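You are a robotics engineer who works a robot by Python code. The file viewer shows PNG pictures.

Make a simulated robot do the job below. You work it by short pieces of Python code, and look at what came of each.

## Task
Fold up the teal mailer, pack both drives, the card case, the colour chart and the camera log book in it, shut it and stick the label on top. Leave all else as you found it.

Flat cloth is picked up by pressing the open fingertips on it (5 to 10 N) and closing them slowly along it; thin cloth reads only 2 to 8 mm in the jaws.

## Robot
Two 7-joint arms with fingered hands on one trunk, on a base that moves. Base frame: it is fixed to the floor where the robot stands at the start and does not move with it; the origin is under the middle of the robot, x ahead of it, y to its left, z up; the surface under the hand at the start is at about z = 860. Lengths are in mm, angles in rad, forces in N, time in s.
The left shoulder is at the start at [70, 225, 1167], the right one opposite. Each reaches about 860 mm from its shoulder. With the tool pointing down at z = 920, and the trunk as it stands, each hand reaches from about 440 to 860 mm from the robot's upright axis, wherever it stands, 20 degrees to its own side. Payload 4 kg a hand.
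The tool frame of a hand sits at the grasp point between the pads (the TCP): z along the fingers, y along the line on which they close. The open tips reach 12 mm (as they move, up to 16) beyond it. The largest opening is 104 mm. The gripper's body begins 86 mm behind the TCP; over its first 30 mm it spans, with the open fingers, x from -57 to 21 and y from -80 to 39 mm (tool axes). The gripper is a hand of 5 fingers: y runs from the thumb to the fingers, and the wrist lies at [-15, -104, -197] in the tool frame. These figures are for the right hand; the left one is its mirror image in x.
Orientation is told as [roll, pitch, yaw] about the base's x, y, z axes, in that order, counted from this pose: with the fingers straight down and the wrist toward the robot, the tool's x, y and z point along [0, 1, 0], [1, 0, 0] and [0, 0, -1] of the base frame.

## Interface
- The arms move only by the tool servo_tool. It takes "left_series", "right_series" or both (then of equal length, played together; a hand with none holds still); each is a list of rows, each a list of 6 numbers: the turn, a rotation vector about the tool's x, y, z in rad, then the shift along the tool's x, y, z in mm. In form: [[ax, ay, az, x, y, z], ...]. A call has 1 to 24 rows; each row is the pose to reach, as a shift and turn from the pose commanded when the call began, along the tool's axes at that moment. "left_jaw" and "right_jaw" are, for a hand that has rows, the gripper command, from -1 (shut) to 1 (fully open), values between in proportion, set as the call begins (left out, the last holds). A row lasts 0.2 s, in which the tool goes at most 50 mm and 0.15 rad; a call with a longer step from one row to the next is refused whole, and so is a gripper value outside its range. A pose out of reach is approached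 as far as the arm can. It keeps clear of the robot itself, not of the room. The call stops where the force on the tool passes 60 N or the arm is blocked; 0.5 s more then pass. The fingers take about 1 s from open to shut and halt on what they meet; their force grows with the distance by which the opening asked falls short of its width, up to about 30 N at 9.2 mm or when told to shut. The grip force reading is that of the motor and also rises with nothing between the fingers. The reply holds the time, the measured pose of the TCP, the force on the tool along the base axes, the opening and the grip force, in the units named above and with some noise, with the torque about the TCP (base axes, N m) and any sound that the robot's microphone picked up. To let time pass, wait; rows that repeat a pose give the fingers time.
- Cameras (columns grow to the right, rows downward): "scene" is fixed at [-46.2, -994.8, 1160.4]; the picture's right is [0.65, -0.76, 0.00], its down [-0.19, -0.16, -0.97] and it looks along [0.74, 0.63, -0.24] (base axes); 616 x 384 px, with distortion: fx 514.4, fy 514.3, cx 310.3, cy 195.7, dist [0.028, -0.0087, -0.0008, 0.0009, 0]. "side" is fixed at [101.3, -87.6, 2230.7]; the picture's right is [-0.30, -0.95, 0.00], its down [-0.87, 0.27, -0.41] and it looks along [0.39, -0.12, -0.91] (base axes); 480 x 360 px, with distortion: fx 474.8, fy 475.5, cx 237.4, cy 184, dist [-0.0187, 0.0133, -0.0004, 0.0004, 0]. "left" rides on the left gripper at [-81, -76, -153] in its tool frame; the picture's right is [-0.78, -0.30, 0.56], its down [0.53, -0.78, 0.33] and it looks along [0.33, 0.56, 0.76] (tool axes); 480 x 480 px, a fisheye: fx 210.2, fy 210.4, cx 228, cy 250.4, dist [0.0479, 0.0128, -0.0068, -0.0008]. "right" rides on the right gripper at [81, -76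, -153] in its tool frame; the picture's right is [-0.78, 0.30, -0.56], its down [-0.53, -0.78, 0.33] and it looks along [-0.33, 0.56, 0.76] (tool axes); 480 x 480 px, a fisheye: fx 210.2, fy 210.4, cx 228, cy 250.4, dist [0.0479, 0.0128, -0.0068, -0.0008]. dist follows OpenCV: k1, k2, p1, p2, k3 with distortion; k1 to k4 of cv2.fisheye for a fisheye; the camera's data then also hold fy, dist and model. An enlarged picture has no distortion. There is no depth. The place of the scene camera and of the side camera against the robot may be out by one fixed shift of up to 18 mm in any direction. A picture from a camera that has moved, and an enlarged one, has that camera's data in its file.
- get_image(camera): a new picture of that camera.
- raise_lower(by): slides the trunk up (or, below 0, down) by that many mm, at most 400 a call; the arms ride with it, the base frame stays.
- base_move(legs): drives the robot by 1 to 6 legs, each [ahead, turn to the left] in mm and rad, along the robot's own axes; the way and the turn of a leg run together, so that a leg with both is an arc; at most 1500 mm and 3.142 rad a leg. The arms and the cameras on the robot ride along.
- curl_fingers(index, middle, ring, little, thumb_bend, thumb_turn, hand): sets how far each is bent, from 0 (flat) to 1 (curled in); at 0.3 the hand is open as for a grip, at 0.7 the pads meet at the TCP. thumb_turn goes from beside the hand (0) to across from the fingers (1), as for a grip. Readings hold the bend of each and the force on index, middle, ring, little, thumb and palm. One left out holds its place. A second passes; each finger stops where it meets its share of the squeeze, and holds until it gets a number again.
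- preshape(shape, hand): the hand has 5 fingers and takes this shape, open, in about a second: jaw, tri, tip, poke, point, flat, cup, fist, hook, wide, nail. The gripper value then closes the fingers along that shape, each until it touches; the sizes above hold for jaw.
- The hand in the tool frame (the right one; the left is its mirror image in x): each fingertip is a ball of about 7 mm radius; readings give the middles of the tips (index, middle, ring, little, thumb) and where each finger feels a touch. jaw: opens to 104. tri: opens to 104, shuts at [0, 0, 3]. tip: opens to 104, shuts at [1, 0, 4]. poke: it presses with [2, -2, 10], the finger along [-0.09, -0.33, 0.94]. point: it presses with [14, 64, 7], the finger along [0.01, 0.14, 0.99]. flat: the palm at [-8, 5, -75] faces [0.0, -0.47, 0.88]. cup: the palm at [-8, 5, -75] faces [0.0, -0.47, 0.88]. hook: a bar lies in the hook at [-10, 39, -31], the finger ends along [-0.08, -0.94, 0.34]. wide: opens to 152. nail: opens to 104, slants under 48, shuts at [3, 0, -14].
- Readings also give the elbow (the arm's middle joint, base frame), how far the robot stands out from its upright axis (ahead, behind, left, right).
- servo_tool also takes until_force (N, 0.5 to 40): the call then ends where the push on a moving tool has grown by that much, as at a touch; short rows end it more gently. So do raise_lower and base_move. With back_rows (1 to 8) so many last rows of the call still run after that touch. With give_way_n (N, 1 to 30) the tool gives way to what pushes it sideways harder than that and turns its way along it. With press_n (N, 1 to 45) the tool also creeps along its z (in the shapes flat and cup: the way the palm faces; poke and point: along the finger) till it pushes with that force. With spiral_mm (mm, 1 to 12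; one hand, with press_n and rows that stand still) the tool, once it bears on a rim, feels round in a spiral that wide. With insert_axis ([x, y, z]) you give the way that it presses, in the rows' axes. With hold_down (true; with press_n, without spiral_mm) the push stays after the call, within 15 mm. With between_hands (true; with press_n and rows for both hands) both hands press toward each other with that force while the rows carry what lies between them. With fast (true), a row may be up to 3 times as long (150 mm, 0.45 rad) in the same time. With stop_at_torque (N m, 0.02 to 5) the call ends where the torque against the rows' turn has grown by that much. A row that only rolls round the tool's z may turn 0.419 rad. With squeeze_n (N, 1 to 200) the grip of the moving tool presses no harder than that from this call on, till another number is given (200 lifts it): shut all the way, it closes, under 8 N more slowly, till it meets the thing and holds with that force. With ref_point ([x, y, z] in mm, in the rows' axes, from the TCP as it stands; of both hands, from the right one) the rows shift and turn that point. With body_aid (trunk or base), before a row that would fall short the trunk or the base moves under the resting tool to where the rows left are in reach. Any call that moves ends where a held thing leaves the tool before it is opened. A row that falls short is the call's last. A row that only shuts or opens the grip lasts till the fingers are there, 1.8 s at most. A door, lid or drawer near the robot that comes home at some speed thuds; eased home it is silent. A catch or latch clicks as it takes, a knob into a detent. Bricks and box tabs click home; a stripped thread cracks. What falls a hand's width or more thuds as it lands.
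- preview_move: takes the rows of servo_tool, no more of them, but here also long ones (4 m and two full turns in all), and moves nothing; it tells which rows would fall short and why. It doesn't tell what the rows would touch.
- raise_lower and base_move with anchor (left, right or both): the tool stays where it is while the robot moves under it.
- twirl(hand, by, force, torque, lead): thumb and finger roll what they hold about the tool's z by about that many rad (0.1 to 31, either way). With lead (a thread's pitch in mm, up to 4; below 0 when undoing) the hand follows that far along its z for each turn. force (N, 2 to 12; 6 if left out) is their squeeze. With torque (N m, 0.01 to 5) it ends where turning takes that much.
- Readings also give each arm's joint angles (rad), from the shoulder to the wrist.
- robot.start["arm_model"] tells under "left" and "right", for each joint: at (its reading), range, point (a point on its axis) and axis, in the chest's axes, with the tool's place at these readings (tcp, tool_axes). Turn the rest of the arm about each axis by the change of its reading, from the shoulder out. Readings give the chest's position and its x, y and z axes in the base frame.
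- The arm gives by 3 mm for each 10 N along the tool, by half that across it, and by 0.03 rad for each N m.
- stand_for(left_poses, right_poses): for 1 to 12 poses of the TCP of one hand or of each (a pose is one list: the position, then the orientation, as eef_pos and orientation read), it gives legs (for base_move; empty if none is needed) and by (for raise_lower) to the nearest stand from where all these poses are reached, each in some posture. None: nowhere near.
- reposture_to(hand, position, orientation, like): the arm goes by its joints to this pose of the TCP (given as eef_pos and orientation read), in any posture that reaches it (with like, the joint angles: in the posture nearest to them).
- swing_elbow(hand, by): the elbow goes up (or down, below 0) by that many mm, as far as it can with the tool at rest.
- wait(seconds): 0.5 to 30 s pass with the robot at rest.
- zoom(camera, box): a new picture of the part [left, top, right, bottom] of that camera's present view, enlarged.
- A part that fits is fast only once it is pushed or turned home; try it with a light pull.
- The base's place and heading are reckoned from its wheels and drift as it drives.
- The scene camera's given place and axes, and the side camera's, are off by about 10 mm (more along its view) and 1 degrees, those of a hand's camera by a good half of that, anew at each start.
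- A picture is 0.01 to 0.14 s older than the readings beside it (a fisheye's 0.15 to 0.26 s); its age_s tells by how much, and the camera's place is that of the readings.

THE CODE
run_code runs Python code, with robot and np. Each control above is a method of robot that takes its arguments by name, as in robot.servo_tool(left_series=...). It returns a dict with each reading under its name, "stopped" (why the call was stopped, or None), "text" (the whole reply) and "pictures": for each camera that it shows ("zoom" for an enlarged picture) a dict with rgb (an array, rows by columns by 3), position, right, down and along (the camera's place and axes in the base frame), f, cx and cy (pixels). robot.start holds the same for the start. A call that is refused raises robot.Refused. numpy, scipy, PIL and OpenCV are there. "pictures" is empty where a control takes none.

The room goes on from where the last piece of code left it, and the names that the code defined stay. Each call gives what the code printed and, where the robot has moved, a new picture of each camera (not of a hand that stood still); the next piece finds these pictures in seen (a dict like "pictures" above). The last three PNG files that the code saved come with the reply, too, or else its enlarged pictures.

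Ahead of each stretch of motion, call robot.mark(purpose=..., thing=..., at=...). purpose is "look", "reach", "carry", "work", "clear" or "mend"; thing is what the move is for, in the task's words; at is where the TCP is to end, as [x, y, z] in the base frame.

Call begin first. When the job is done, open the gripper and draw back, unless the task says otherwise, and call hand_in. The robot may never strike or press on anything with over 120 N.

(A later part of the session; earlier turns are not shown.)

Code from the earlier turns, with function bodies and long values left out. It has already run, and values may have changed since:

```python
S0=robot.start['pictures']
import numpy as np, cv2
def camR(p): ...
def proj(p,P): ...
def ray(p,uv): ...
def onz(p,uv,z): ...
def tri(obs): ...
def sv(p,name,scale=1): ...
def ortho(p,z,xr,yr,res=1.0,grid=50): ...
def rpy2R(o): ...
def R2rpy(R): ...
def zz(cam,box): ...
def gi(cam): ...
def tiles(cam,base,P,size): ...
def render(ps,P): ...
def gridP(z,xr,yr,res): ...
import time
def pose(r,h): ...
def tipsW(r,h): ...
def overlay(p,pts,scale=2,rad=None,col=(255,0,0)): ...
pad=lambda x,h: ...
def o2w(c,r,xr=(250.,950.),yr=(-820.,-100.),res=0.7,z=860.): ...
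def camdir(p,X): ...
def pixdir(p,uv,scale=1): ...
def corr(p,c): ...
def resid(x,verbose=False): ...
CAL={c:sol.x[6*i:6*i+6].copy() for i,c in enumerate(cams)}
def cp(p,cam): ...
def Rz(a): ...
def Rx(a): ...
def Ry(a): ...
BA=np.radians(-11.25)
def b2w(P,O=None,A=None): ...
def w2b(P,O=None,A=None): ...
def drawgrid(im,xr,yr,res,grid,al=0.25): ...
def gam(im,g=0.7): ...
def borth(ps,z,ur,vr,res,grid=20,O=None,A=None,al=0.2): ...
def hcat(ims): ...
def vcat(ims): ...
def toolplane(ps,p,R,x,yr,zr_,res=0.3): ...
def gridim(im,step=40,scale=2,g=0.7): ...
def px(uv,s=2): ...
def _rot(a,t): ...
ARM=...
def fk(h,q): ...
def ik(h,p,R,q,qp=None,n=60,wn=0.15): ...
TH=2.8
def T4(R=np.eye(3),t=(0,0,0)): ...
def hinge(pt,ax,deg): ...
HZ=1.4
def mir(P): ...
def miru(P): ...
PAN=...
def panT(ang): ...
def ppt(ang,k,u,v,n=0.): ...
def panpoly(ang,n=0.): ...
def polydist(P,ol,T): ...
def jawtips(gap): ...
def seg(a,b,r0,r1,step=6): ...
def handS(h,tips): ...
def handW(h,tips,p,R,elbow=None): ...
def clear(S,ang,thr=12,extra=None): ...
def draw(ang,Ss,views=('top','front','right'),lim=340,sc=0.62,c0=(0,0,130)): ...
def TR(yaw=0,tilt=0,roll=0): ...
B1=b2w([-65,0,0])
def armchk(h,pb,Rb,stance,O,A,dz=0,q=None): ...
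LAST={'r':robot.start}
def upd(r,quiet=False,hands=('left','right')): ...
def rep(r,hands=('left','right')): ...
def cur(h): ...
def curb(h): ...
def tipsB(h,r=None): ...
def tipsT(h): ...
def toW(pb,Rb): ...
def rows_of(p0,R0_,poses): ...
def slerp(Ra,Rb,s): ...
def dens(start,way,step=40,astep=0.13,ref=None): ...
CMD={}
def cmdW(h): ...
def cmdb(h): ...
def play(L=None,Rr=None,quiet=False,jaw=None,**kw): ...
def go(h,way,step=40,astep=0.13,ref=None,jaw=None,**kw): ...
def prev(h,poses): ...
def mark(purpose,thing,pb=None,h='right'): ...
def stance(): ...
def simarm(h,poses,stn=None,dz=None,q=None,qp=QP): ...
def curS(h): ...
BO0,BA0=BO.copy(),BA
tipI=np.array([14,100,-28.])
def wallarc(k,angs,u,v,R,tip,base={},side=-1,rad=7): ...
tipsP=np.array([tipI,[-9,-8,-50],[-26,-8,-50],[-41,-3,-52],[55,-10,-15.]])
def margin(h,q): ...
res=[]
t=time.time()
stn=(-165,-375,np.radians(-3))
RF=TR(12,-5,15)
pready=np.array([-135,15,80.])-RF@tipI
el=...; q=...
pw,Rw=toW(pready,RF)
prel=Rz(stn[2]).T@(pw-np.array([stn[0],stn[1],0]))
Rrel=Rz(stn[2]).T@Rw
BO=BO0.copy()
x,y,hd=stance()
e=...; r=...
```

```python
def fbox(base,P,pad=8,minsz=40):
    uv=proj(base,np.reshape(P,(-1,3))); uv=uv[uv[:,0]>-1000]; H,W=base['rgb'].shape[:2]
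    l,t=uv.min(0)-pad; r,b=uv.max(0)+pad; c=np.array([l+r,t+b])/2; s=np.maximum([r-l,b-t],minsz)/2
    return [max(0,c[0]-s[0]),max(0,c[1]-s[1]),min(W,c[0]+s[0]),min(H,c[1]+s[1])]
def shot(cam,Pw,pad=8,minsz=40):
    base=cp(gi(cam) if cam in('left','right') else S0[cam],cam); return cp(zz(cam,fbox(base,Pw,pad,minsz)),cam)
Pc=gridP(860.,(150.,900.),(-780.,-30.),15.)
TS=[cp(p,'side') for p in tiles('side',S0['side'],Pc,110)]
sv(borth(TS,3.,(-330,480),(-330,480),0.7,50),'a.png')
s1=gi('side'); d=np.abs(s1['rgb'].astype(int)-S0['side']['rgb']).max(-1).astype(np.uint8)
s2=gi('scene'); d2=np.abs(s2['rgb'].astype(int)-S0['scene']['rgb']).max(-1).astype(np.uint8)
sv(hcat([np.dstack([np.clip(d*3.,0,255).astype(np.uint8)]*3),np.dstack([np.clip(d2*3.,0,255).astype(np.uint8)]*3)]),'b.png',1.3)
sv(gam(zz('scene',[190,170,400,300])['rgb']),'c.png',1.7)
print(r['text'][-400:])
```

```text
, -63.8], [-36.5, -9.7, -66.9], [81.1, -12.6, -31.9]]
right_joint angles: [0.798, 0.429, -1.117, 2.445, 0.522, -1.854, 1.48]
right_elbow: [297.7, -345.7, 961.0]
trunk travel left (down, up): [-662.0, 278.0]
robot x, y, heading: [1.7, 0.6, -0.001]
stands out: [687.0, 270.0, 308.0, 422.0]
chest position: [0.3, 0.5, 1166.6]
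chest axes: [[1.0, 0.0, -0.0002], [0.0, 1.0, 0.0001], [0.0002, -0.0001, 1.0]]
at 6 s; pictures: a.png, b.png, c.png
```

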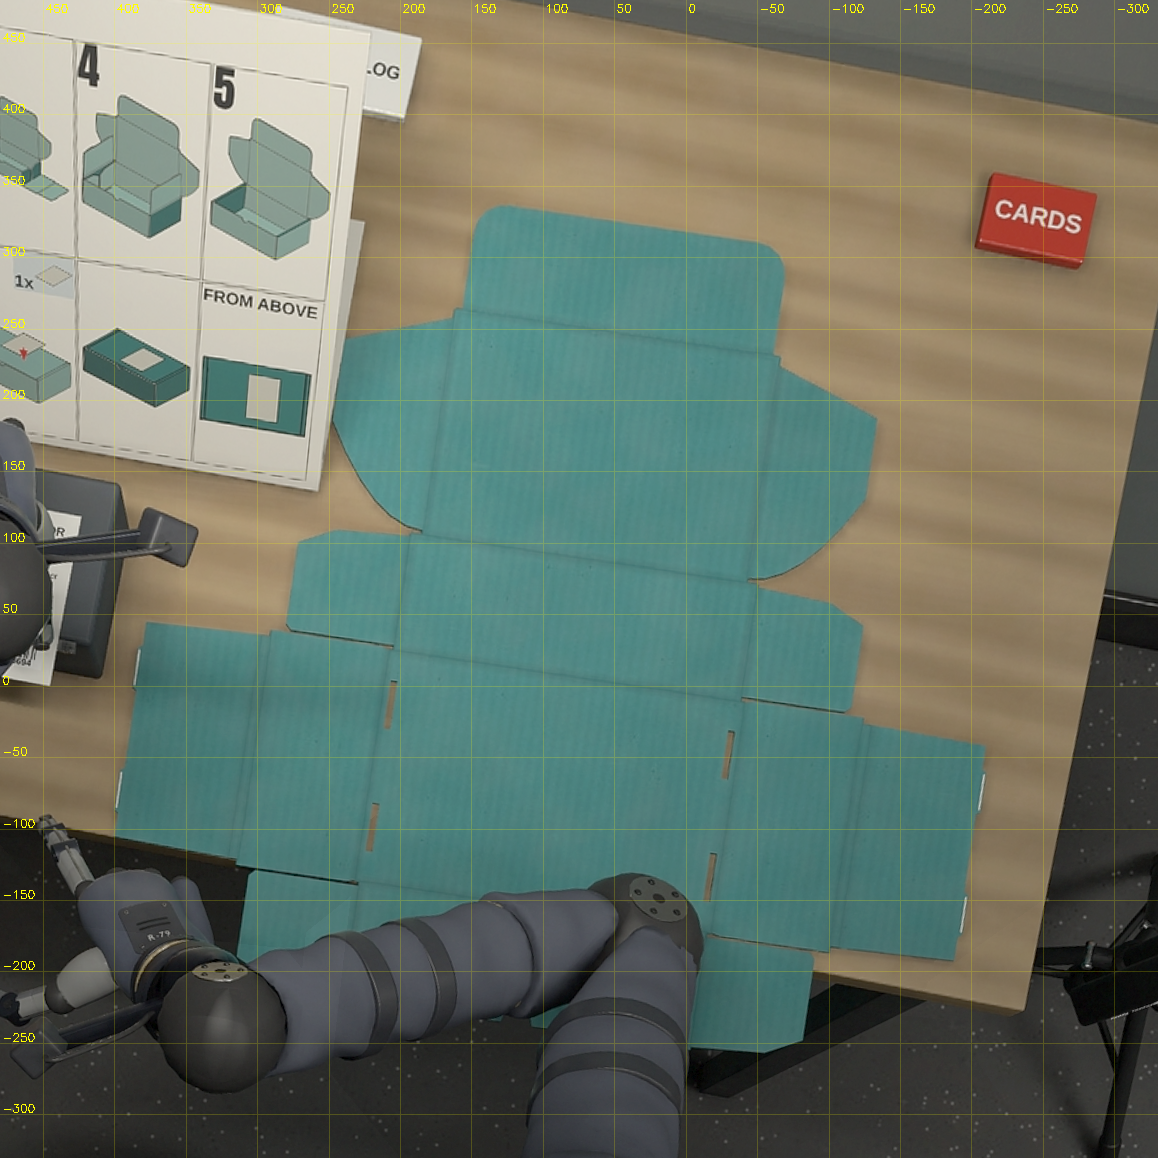

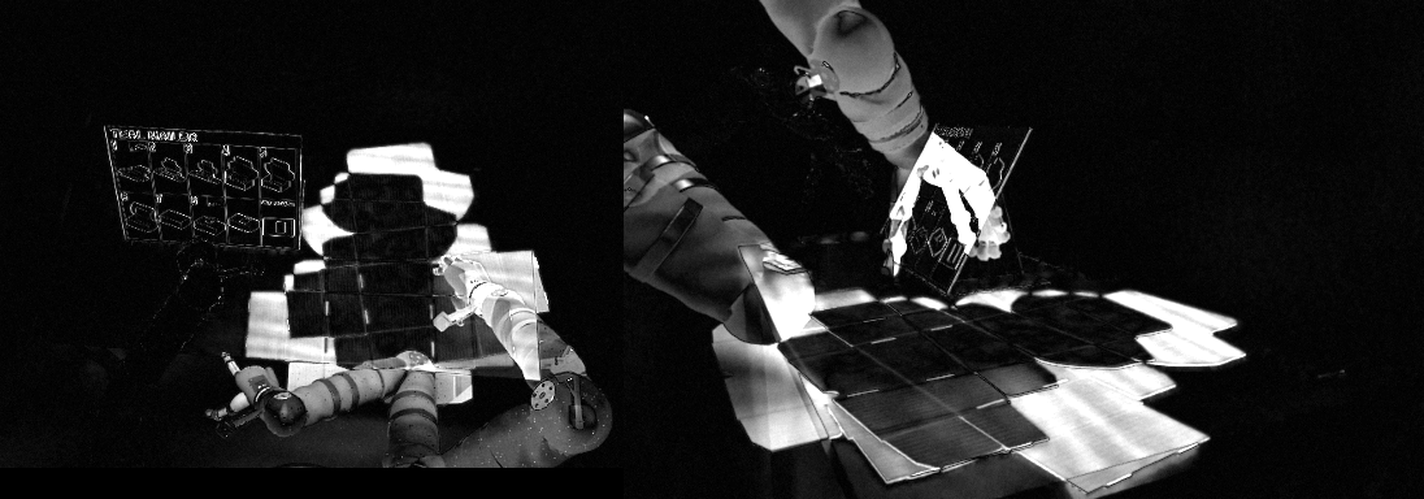

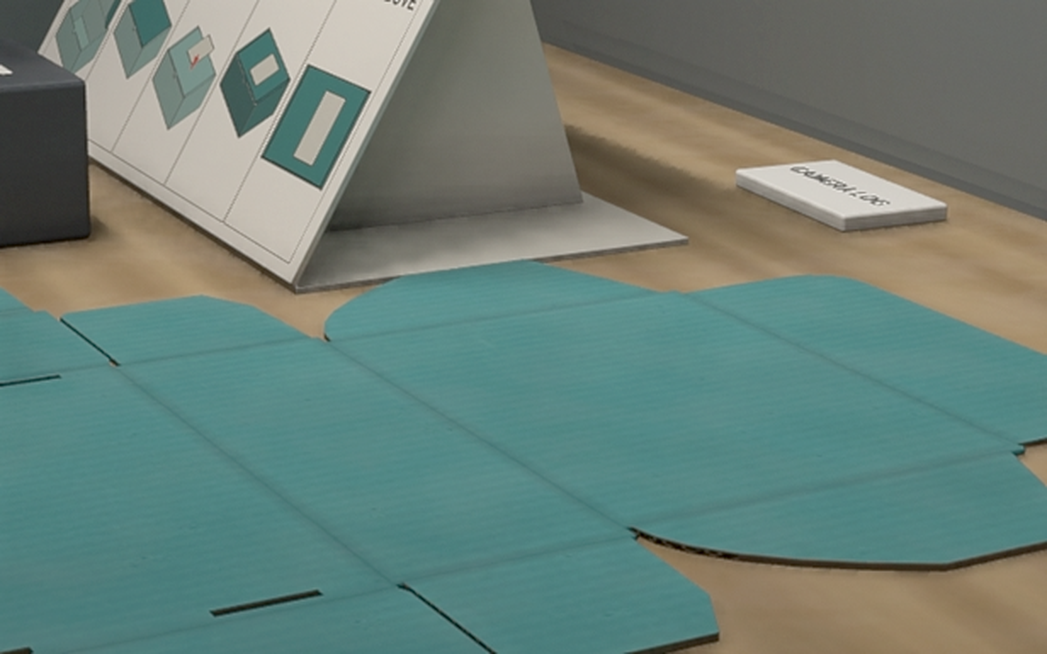

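```python
BO=b2w([-73.4,94.5,0],BO0,BA0); BA=BA0+np.radians(-8.6); print(BO,np.degrees(BA))
Z=cp(zz('side',[330,200,480,360]),'side'); sv(gam(Z['rgb'],0.45),'a.png',2)
sd=cp(gi('side'),'side')
sv(gam(ortho(sd,0.,(-500.,900.),(-1400.,600.),2.0,100),0.45),'b.png')
rr=cp(gi('right'),'right')
sv(gam(ortho(rr,0.,(-700.,900.),(-1400.,900.),2.2,100),0.45),'c.png')
```

```text
[ 429.4 -334.9  860. ] -19.849999999999998
at 6 s; pictures: a.png, b.png, c.png
```

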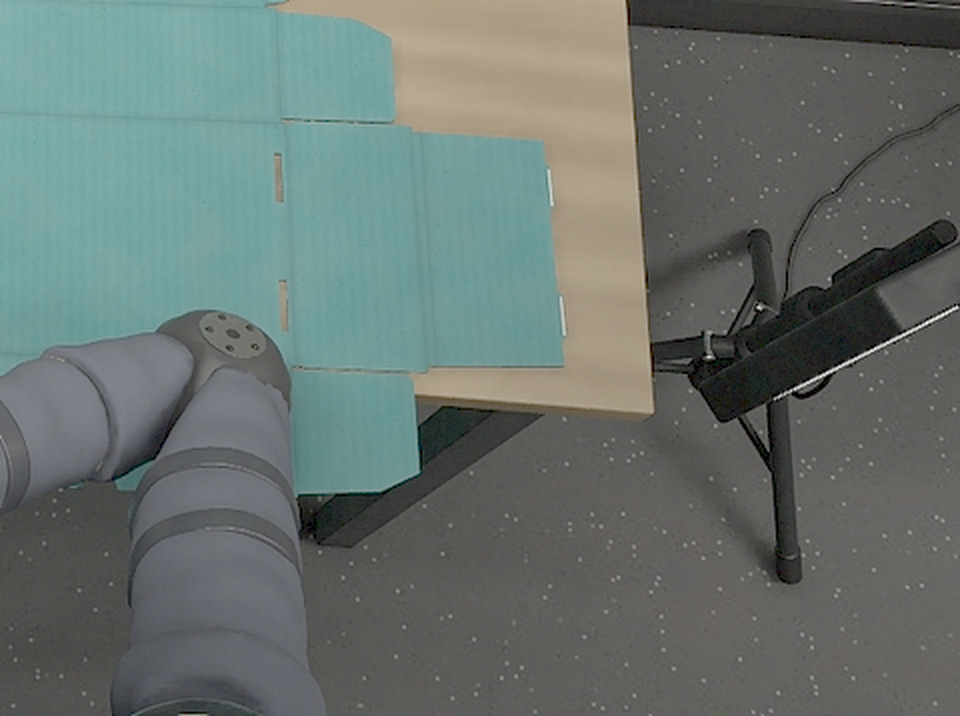

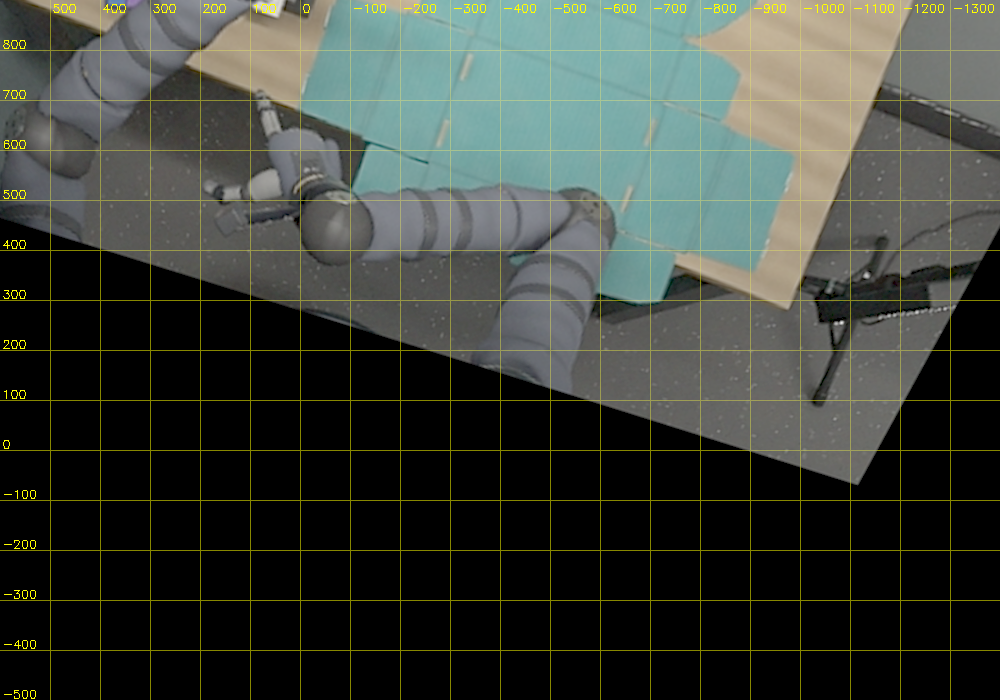

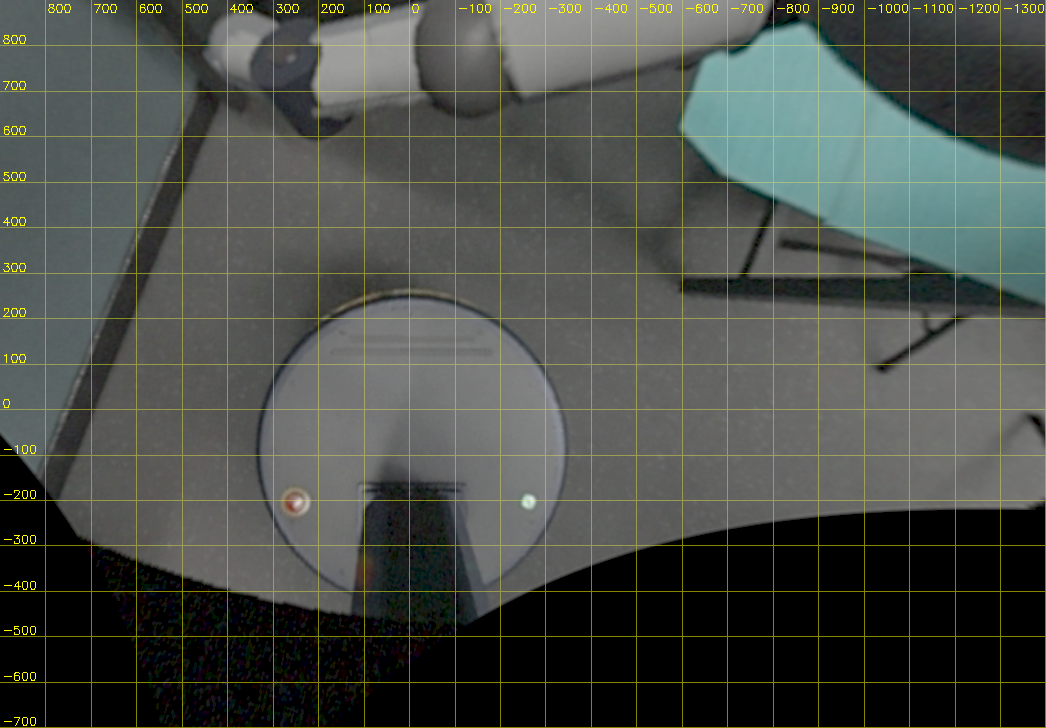

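```python
def simlegs(legs,s=None):
    x,y,h=s or stance(); out=[]
    for d,a in legs:
        if abs(a)<1e-6: x+=d*np.cos(h); y+=d*np.sin(h)
        else: x+=d/a*(np.sin(h+a)-np.sin(h)); y-=d/a*(np.cos(h+a)-np.cos(h))
        h+=a; out.append((round(x),round(y),round(np.degrees(h),1)))
    return out
legs=[[-385,0.25],[0,-1.365],[285,0],[110,1.03]]
print(simlegs(legs))
mark('reach','base of the teal mailer',np.array([5,30,150.]),'left')
r=upd(robot.base_move(legs=legs)); CMD.clear()
print(r['robot x, y, heading'],r['left_eef_pos'],r['right_eef_pos'])
```

```text
[(-379, -47, np.float64(14.3)), (-379, -47, np.float64(-63.9)), (-254, -303, np.float64(-63.9)), (-167, -362, np.float64(-4.9))]
t=16.4 stopped=None
  left box [ 44.9 -40.6 154.3] F(box) [-0.1 -0.5  1.2] gap 103.7 ff [0.1, 0.0, 0.0, 0.0, 0.1, 0.0] q [ 1.14  0.04 -0.83  1.51  0.39 -1.81  0.85]
  right box [-199.1 -109.2   58. ] F(box) [ 0.3 -0.3 -0.5] gap 112.9 ff [0.1, 0.0, 0.0, 0.0, 0.0, 0.1] q [ 0.8   0.43 -1.12  2.44  0.52 -1.85  1.48]
[-151.4, -354.4, -0.032] [457.9, -388.3, 1014.3] [205.1, -370.0, 918.0]
at 16 s; pictures: scene, right, left, side
```

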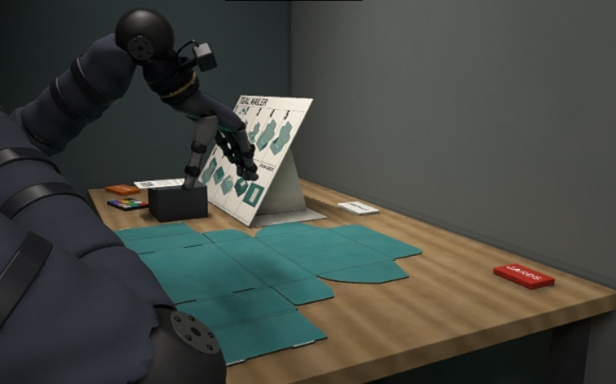

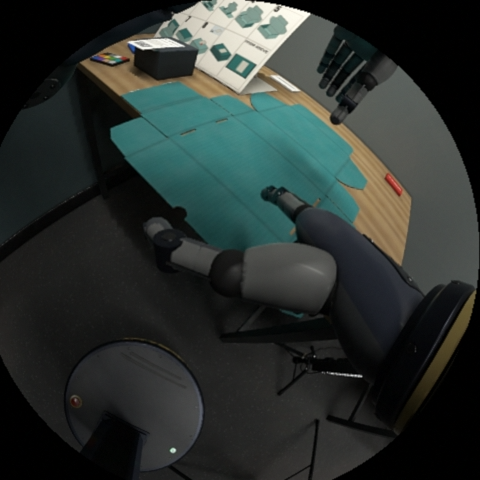

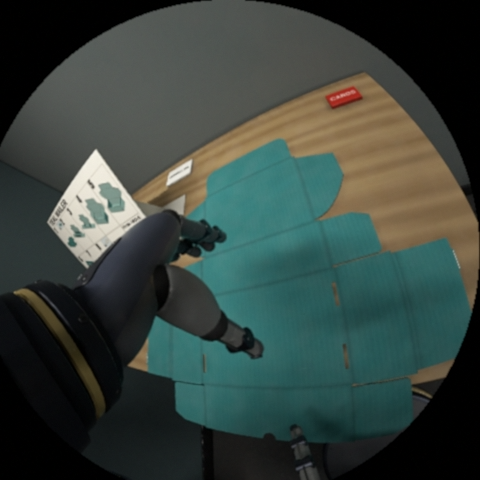

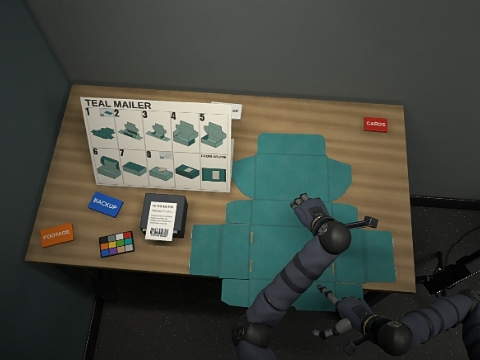

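```python
lib5=r'''
from scipy.optimize import least_squares
from scipy.ndimage import map_coordinates, gaussian_filter
DR=np.zeros(3)   # fixed-camera world -> odometry frame: turn DR[2] about DC, then shift
DC=np.array([420.,-400.,0.])
def w2o(P,D=None):
    D=DR if D is None else D; return (np.asarray(P,float)-DC)@Rz(D[2]).T+DC+[D[0],D[1],0]
def o2wd(P): return (np.asarray(P,float)-DC-[DR[0],DR[1],0])@Rz(DR[2])+DC
def cp(p,cam):
    q=corr(p,CAL[cam]); q['cam']=cam
    if cam in('side','scene'):
        q['position']=w2o(q['position'])
        for k in('right','down','along'): q[k]=Rz(DR[2])@q[k]
    return q
def teal(p):
    if 'teal' not in p:
        im=cv2.GaussianBlur(p['rgb'].astype(np.float32),(0,0),0.7); p['teal']=(im[...,1]-im[...,0])/(im.sum(-1)+25)
    return p['teal']
def edgepts(keys=None,step=7):
    E=[]
    for k in keys or PAN:
        ol=np.array(PAN[k][3],float); c=ol.mean(0)
        for a,b in zip(ol,np.roll(ol,-1,0)):
            L=np.linalg.norm(b-a)
            if L<9: continue
            t=(b-a)/L; n=np.array([t[1],-t[0]]); n*=np.sign(n@(a-c))
            for s in np.arange(4,L-3,step):
                x=a+t*s
                if any(polydist(np.array([[*(x+n*1.2),HZ]]),PAN[j][3],np.eye(4))[0]+TH/2<0.2 for j in PAN if j!=k): continue
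                E.append((k,x,t,n))
    return E
EALL=edgepts()
def epos(E,ang,O,A,campos):
    T=panT(ang); X=[];Tn=[];Nn=[]
    for k in dict.fromkeys(e[0] for e in E):
        Ek=[e for e in E if e[0]==k]; R=Rz(A)@T[k][:3,:3]; t=b2w(T[k][:3,3],O,A)
        x=np.array([[*e[1],HZ] for e in Ek])@R.T+t; s=np.sign((campos-x)@R[:,2])
        X.append(x+s[:,None]*R[:,2]*TH/2); Tn.append(np.array([[*e[2],0] for e in Ek])@R.T); Nn.append(np.array([[*e[3],0] for e in Ek])@R.T)
    return np.vstack(X),np.vstack(Tn),np.vstack(Nn)
def findedges(p,E,ang,O,A,rng):
    X,Tn,Nn=epos(E,ang,O,A,p['position']); u=proj(p,X); tt=proj(p,X+Tn)-u; nn=proj(p,X+Nn)-u
    n=np.c_[tt[:,1],-tt[:,0]]; n/=np.linalg.norm(n,axis=1)[:,None]+1e-9; n*=np.sign((n*nn).sum(1))[:,None]
    ppm=np.linalg.norm(proj(p,X+p['right'])-u,axis=1); H,W=p['rgb'].shape[:2]; out=[]; tl=teal(p)
    for i in range(len(X)):
        if not(5<u[i,0]<W-5 and 5<u[i,1]<H-5): continue
        m=max(rng*ppm[i],2.5)+3; s=np.arange(-m,m,0.25); q=u[i]+s[:,None]*n[i]
        if q.min()<0 or q[:,0].max()>W-1 or q[:,1].max()>H-1: continue
        v=map_coordinates(tl,[q[:,1],q[:,0]],order=1); k=8
        d=v[:-2*k]-v[2*k:]; j=np.argmax(d)
        if d[j]<0.1 or v[j]<0.13 or v[j+2*k]>0.07: continue
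        mid=(v[j]+v[j+2*k])/2; w=v[j:j+2*k+1]; c=np.nonzero((w[:-1]>=mid)&(w[1:]<mid))[0]
        if not len(c): continue
        c=c[0]; ss=s[j+c]+0.25*(w[c]-mid)/(w[c]-w[c+1]); out.append((i,u[i]+ss*n[i],n[i],ppm[i]))
    return out
def fitbox(ps,ang,free=(),posefree=True,O=None,A=None,keys=None,rngs=(10,5,2.5,2),zfree=False,verbose=True):
    O=(BO if O is None else O).copy(); A=BA if A is None else A; ang=dict(ang)
    E=[e for e in EALL if keys is None or e[0] in keys]
    def unpack(x):
        O2=O.copy(); A2=A; i=0
        if posefree: O2[:2]+=x[:2]; A2+=np.radians(x[2]); i=3
        if zfree: O2[2]+=x[i]; i+=1
        a=dict(ang)
        for k in free: a[k]=a.get(k,0)+x[i]; i+=1
        return a,O2,A2
    x=np.zeros(3*posefree+zfree+len(free))
    for rng in rngs:
        F=[findedges(p,E,*unpack(x),rng) for p in ps]
        F=[(p,np.array([f[0] for f in Fi]),np.array([f[1] for f in Fi]),np.array([f[2] for f in Fi]),np.array([f[3] for f in Fi])) for p,Fi in zip(ps,F) if Fi]
        def res(x):
            a,O2,A2=unpack(x); r=[]
            for p,I,U,N,pm in F: r.append(((proj(p,epos(E,a,O2,A2,p['position'])[0][I])-U)*N).sum(1)/pm)
            return np.r_[np.concatenate(r),x*0.02]
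        s=least_squares(res,x,loss='cauchy',f_scale=max(rng/4,0.5),diff_step=None,x_scale=1.0); x=s.x
    a,O2,A2=unpack(x); r=s.fun[:-len(x)]
    cnt={}
    for p,I,*_ in F:
        for i in I: cnt[E[i][0]]=cnt.get(E[i][0],0)+1
    if verbose: print('fit: shift(box)',w2b(O2,O,A),'turn %.2f'%np.degrees(A2-A),{k:(round(float(a[k]),1),cnt.get(k,0)) for k in free},'n',len(r),'med %.2f'%np.median(np.abs(r)))
    return a,O2,A2
def wire(p,ang,O=None,A=None,scale=1.5,col=(255,60,60),g=0.7,keys=None,pts=None):
    im=cv2.resize(gam(p['rgb'],g),None,fx=scale,fy=scale,interpolation=cv2.INTER_CUBIC)
    for k,Pn in panpoly(ang).items():
        if keys is not None and k not in keys: continue
        for a,b in zip(Pn,np.roll(Pn,-1,0)):
            n=max(2,int(np.linalg.norm(b-a)/6)); uv=(proj(p,b2w(a+(b-a)*np.linspace(0,1,n)[:,None],O,A))+.5)*scale-.5
            for q in uv:
                if 0<=q[0]<im.shape[1] and 0<=q[1]<im.shape[0]: cv2.circle(im,(int(round(q[0]*8)),int(round(q[1]*8))),6,col,-1,cv2.LINE_AA,3)
    if pts is not None:
        for X in np.reshape(pts,(-1,3)):
            q=(proj(p,b2w(X,O,A))+.5)*scale-.5
            if q[0]>-100: cv2.circle(im,(int(q[0]),int(q[1])),3,(255,255,0),1)
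    return im
def boxpts(ang,keys=None): return b2w(np.vstack([v for k,v in panpoly(ang).items() if keys is None or k in keys]))
def shot(cam,Pw,pad=8,minsz=40):
    base=cp(gi(cam) if cam in('left','right') else S0[cam],cam); return cp(zz(cam,fbox(base,Pw,pad,minsz)),cam)
'''
open('lib5.py','w').write(lib5); exec(lib5)
ANG={}
ps={c:shot(c,boxpts(ANG)) for c in('side','scene')}
a,Os,As=fitbox([ps['side']],ANG); fitbox([ps['scene']],ANG)
pl_=cp(gi('left'),'left'); pr_=cp(gi('right'),'right')
a,Ol,Al=fitbox([pl_],ANG,rngs=(30,20,10,5,3,2),zfree=True)
a,Or,Ar=fitbox([pr_],ANG,O=np.r_[Ol[:2],860],A=Al,rngs=(10,5,3,2),zfree=True)
print(Os,np.degrees(As),Ol,np.degrees(Al),Or,np.degrees(Ar))
sv(hcat([wire(pl_,ANG,Ol,Al,1.6),wire(pr_,ANG,Or,Ar,1.6)]),'a.png'); sv(wire(ps['side'],ANG,Os,As,2),'b.png')
```

```text
fit: shift(box) [-0.1  1.   0. ] turn 0.20 {} n 278 med 0.43
fit: shift(box) [-0.6  0.7  0. ] turn 0.20 {} n 199 med 0.25
fit: shift(box) [ 4.   0.3 -0.4] turn 0.46 {} n 235 med 0.64
fit: shift(box) [-4.4  2.6 -0.4] turn -0.16 {} n 229 med 0.52
[ 429.7 -333.9  860. ] -19.65373345456155 [ 433.3 -336.   859.6] -19.390524341716663 [ 430.  -332.1  859.6] -19.5470081603943
at 16 s; pictures: a.png, b.png
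```

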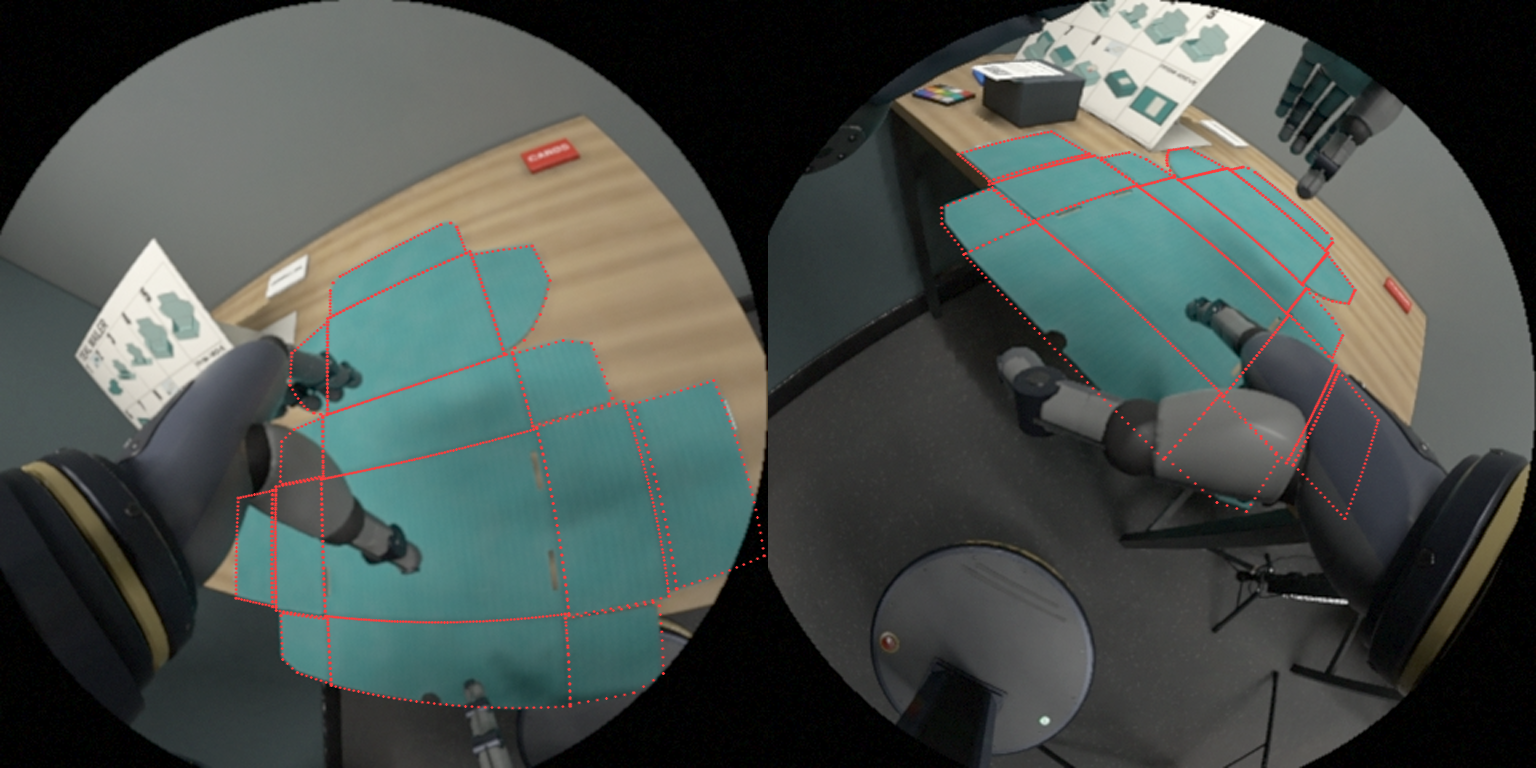

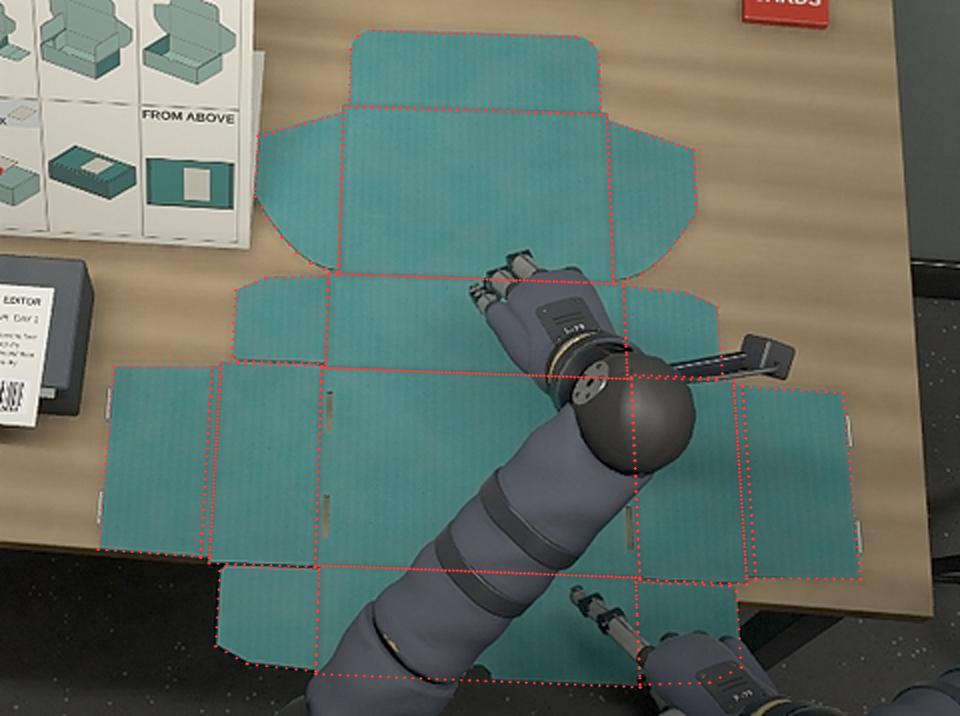

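```python
DR=np.array([1.5,0,np.radians(.15)]); BO=np.array([431.3,-333.9,859.7]); BA=np.radians(-19.5)
RH=TR(-85,0,10)
tl=np.array(LAST['r']['left_fingertips']); print((tl@RH.T))
zc=2.8+7-(tl@RH.T)[:,2].min(); ph=np.array([10,40,zc]); print(zc)
way=[(ph+[0,0,45],RH),(ph+[0,0,5],RH,22)]
ps_=dens(cmdb('left'),way); print(len(ps_)); print(prev('left',ps_))
o=simarm('left',ps_); Sr=curS('right')
for (p,R),(q,e,el) in list(zip(ps_,o))[::3]: print(np.array2string(q,precision=2),round(e,1),el,clear(handW('left',tipsT('left'),p,R,el),ANG,25,Sr)[:2])
```

```text
[[  0.6 -57.8  -4.3]
 [ 16.4 -57.5  -1.7]
 [ 32.4 -58.    5.1]
 [ 44.5 -52.6  26.4]
 [ -5.2  58.4  -1.7]]
14.132432841644073
16
every row is in reach
left fingertips at the last pose, as now bent (base frame): [[435.0, -355.0, 874.0], [451.0, -360.0, 876.0], [466.0, -365.0, 882.0], [478.0, -365.0, 904.0], [470.0, -243.0, 876.0]]
[ 1.11  0.09 -0.81  1.56  0.44 -1.75  0.73] 0.0 [-261.6  127.2  172. ] []
[ 1.01  0.18 -0.72  1.62  0.6  -1.59  0.33] 0.0 [-286.8  153.1  146.7] []
[ 0.95  0.24 -0.64  1.59  0.82 -1.49 -0.13] 0.0 [-305.6  168.8  132.1] []
[ 0.93  0.27 -0.59  1.48  1.05 -1.49 -0.61] 0.0 [-312.9  178.2  130.3] []
[ 0.97  0.28 -0.6   1.32  1.24 -1.58 -1.07] 0.0 [-309.   182.8  139.8] []
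[ 0.93  0.28 -0.62  1.22  1.26 -1.56 -1.28] 0.0 [-314.4  178.3  128.5] [(5.0, 'index_tip', 'base'), (7.6, 'thumb_tip', 'base')]
at 16 s; pictures: scene, side
```

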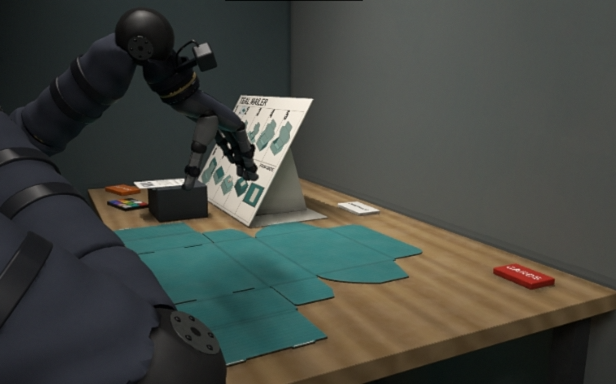

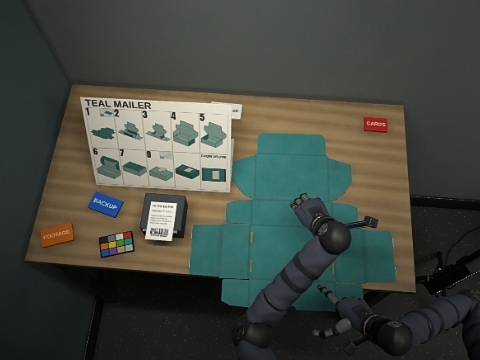

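```python
RH=TR(-85,1.3,10); zc=2.8+7-(tl@RH.T)[:,2].min(); ph=np.array([10,40,zc])
mark('reach','base of the teal mailer',ph,'left')
go('left',[(ph+[0,0,45],RH),(ph+[0,0,4],RH,22)],quiet=True)
r=go('left',[(ph+[0,0,-5],RH)],step=2,until_force=4)
print(tipsB('left'))
```

```text
t=21.5 stopped=stopped in row 5 (left hand): the force on the tool changed by as much as was asked; the commanded pose now lies on the row's line, as far along as the tool got
  left box [10.5 38.7 13.2] F(box) [ 0.  -0.1  0.8] gap 103.8 ff [0.2, 0.1, 0.0, 0.1, 1.1, 0.0] q [ 1.01  0.37 -0.84  1.21  1.46 -1.41 -1.27]
  right box [-201.4 -109.4   58.3] F(box) [-0.6  0.2 -1.1] gap 110.8 ff [0.0, 0.0, 0.0, 0.1, 0.1, 0.0] q [ 0.8   0.43 -1.12  2.44  0.52 -1.85  1.48]
  > left joints allow a turn about the tool's z of: [1.745, -2.967]
  > stopped in row 5 (left hand): the force on the tool changed by as much as was asked; the commanded pose now lies on the row's line, as far along as the tool got
[[ 10.9 -19.1  10. ]
 [ 26.7 -18.8  12.7]
 [ 42.7 -19.3  19.4]
 [ 54.8 -13.5  40.6]
 [  5.2  99.1  10.8]]
at 21 s; pictures: scene, left, side
```

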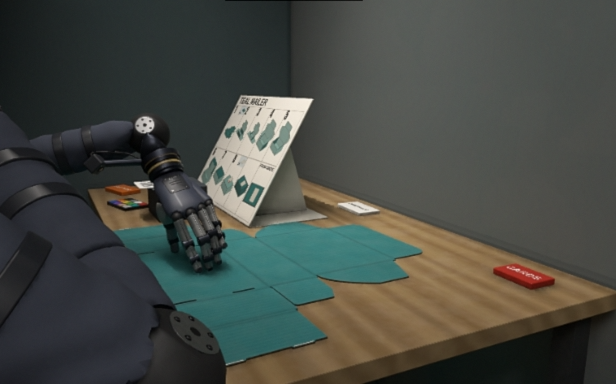

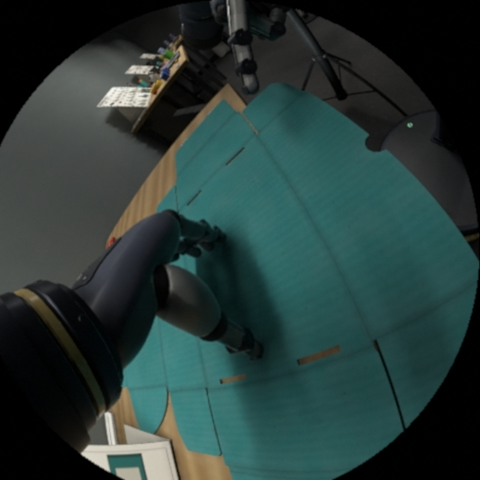

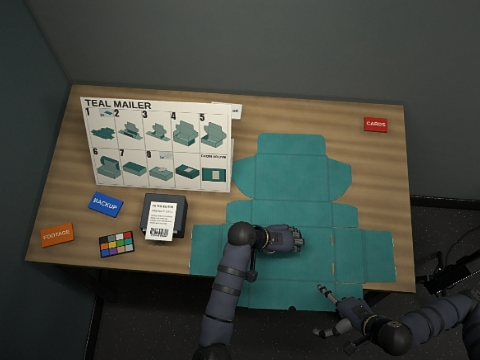

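```python
p,R=cmdb('left'); tgt=p+[10,-90,0]
mark('work','teal mailer',tgt,'left')
r=go('left',[(p,R),(p+[1,-8,0],R),(tgt-[1,-8,0],R),(tgt,R)],step=15,press_n=4.0)
print(tipsB('left'))
Bg=b2w([10,-90,0])
ps={c:shot(c,b2w(np.vstack(list(panpoly(ANG).values())),Bg,BA)) for c in('side','scene')}
a,O,A=fitbox(list(ps.values()),ANG,O=Bg,rngs=(20,10,5,2.5,2))
sv(wire(ps['side'],ANG,O,A,2),'a.png')
```

```text
t=23.6 stopped=None
  left box [ 20.3 -50.5  12.3] F(box) [-1.   2.   4.6] gap 94.7 ff [0.6, 0.6, 0.0, 0.0, 3.4, 0.1] q [ 1.01  0.22 -0.89  1.23  1.36 -1.35 -1.13]
  right box [-200.8 -108.2   58.2] F(box) [ 0.1  0.3 -0.1] gap 110.8 ff [0.1, 0.0, 0.0, 0.1, 0.0, 0.0] q [ 0.8   0.43 -1.12  2.44  0.52 -1.85  1.48]
  > left joints allow a turn about the tool's z of: [1.396, -1.92]
[[  20.2 -110.3    9.5]
 [  37.  -109.6   11.4]
 [  52.4 -108.6   18.3]
 [  64.5 -103.    39.5]
 [  15.8    7.5    9.8]]
fit: shift(box) [-10.3  90.2   0. ] turn -0.06 {} n 434 med 0.33
at 24 s; pictures: scene, left, side, a.png
```

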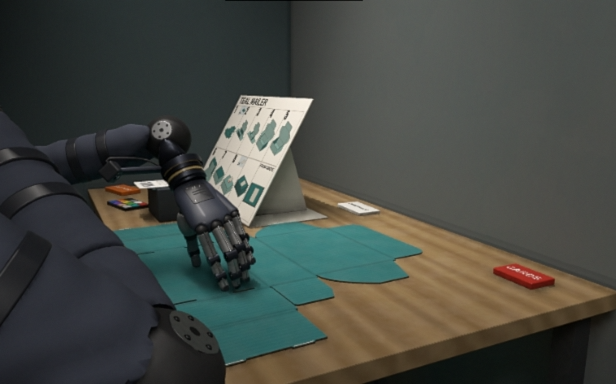

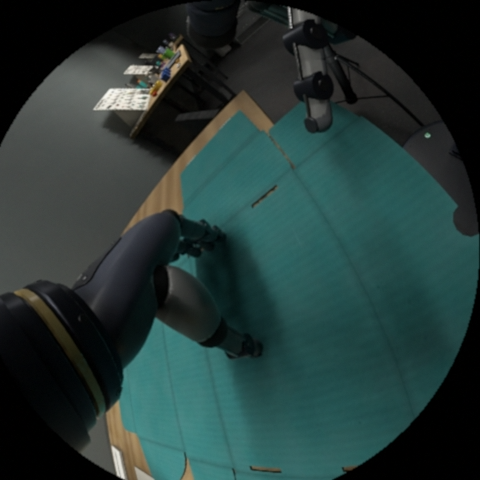

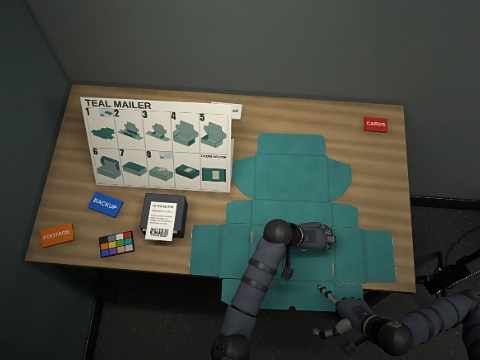

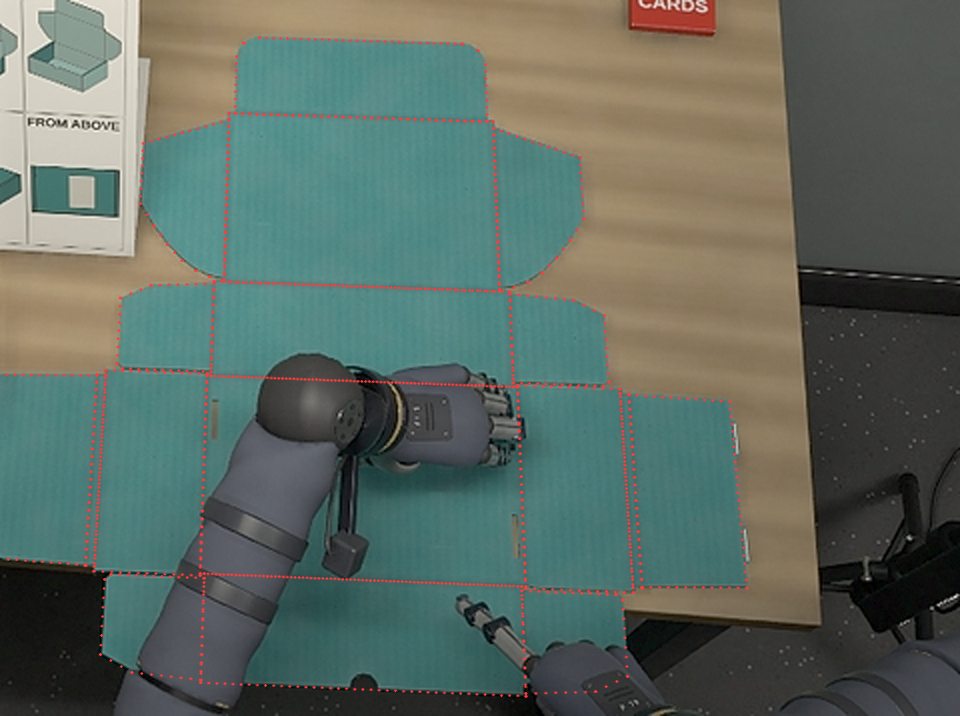

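```python
BO,BA=O,A
print(LAST['r']['text'])
tp=tipsW(LAST['r'],'left')
a=shot('scene',tp,10); b=shot('left',tp[[4]],10,60); c=shot('left',tp[[0,1]],10,60)
sv(hcat([gam(a['rgb'],.5),gam(b['rgb'],.5),gam(c['rgb'],.5)]),'a.png')
```

```text
time_s: 23.6
left_eef_pos: [433.6, -388.3, 872.0]
left_orientation: [0.175, -0.014, -1.829]
left_wrist_force: [-0.3, 2.2, 4.6]
left_wrist_torque: [0.17, -0.01, 0.06]
left_finger_gap: 94.7
left_finger_force: 0.0
left_shape: jaw
left_bend: [0.3, 0.3, 0.3, 0.3, 0.38, 0.97]
left_finger forces: [0.6, 0.6, 0.0, 0.0, 3.4, 0.1]
left_fingertips: [[-5.6, 59.5, 2.7], [11.3, 60.2, 3.8], [27.7, 60.6, -0.3], [43.7, 56.3, -19.1], [0.0, -58.2, 1.7]]
left_touch: [[-7.4, 57.8, 8.6], [6.6, 62.3, 11.8], -, -, [-2.7, -65.4, 8.2]]
left_joint angles: [1.012, 0.223, -0.894, 1.225, 1.365, -1.351, -1.126]
left_elbow: [210.5, -81.2, 1003.2]
right_eef_pos: [205.9, -368.9, 917.9]
right_orientation: [0.263, 0.086, 0.051]
right_wrist_force: [0.2, 0.3, -0.1]
right_wrist_torque: [0.04, -0.02, -0.02]
right_finger_gap: 110.8
right_finger_force: 0.2
right_shape: fingers
right_bend: [0.0, 1.0, 1.0, 1.0, 0.4, 0.33]
right_finger forces: [0.1, 0.0, 0.0, 0.1, 0.0, 0.0]
right_fingertips: [[11.6, 96.5, -25.0], [-10.2, -6.5, -58.1], [-24.0, -9.7, -63.8], [-36.5, -9.7, -66.9], [79.1, -8.9, -33.2]]
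right_joint angles: [0.796, 0.429, -1.117, 2.442, 0.518, -1.852, 1.48]
right_elbow: [133.9, -709.8, 959.7]
left joints allow a turn about the tool's z of: [1.396, -1.92]
trunk travel left (down, up): [-663.0, 277.0]
robot x, y, heading: [-151.4, -354.4, -0.032]
stands out: [643.0, 270.0, 364.0, 422.0]
chest position: [-151.3, -353.9, 1168.4]
chest axes: [[0.9994, -0.0347, 0.0002], [0.0347, 0.9994, -0.0003], [-0.0002, 0.0003, 1.0]]
at 27 s; pictures: a.png
```

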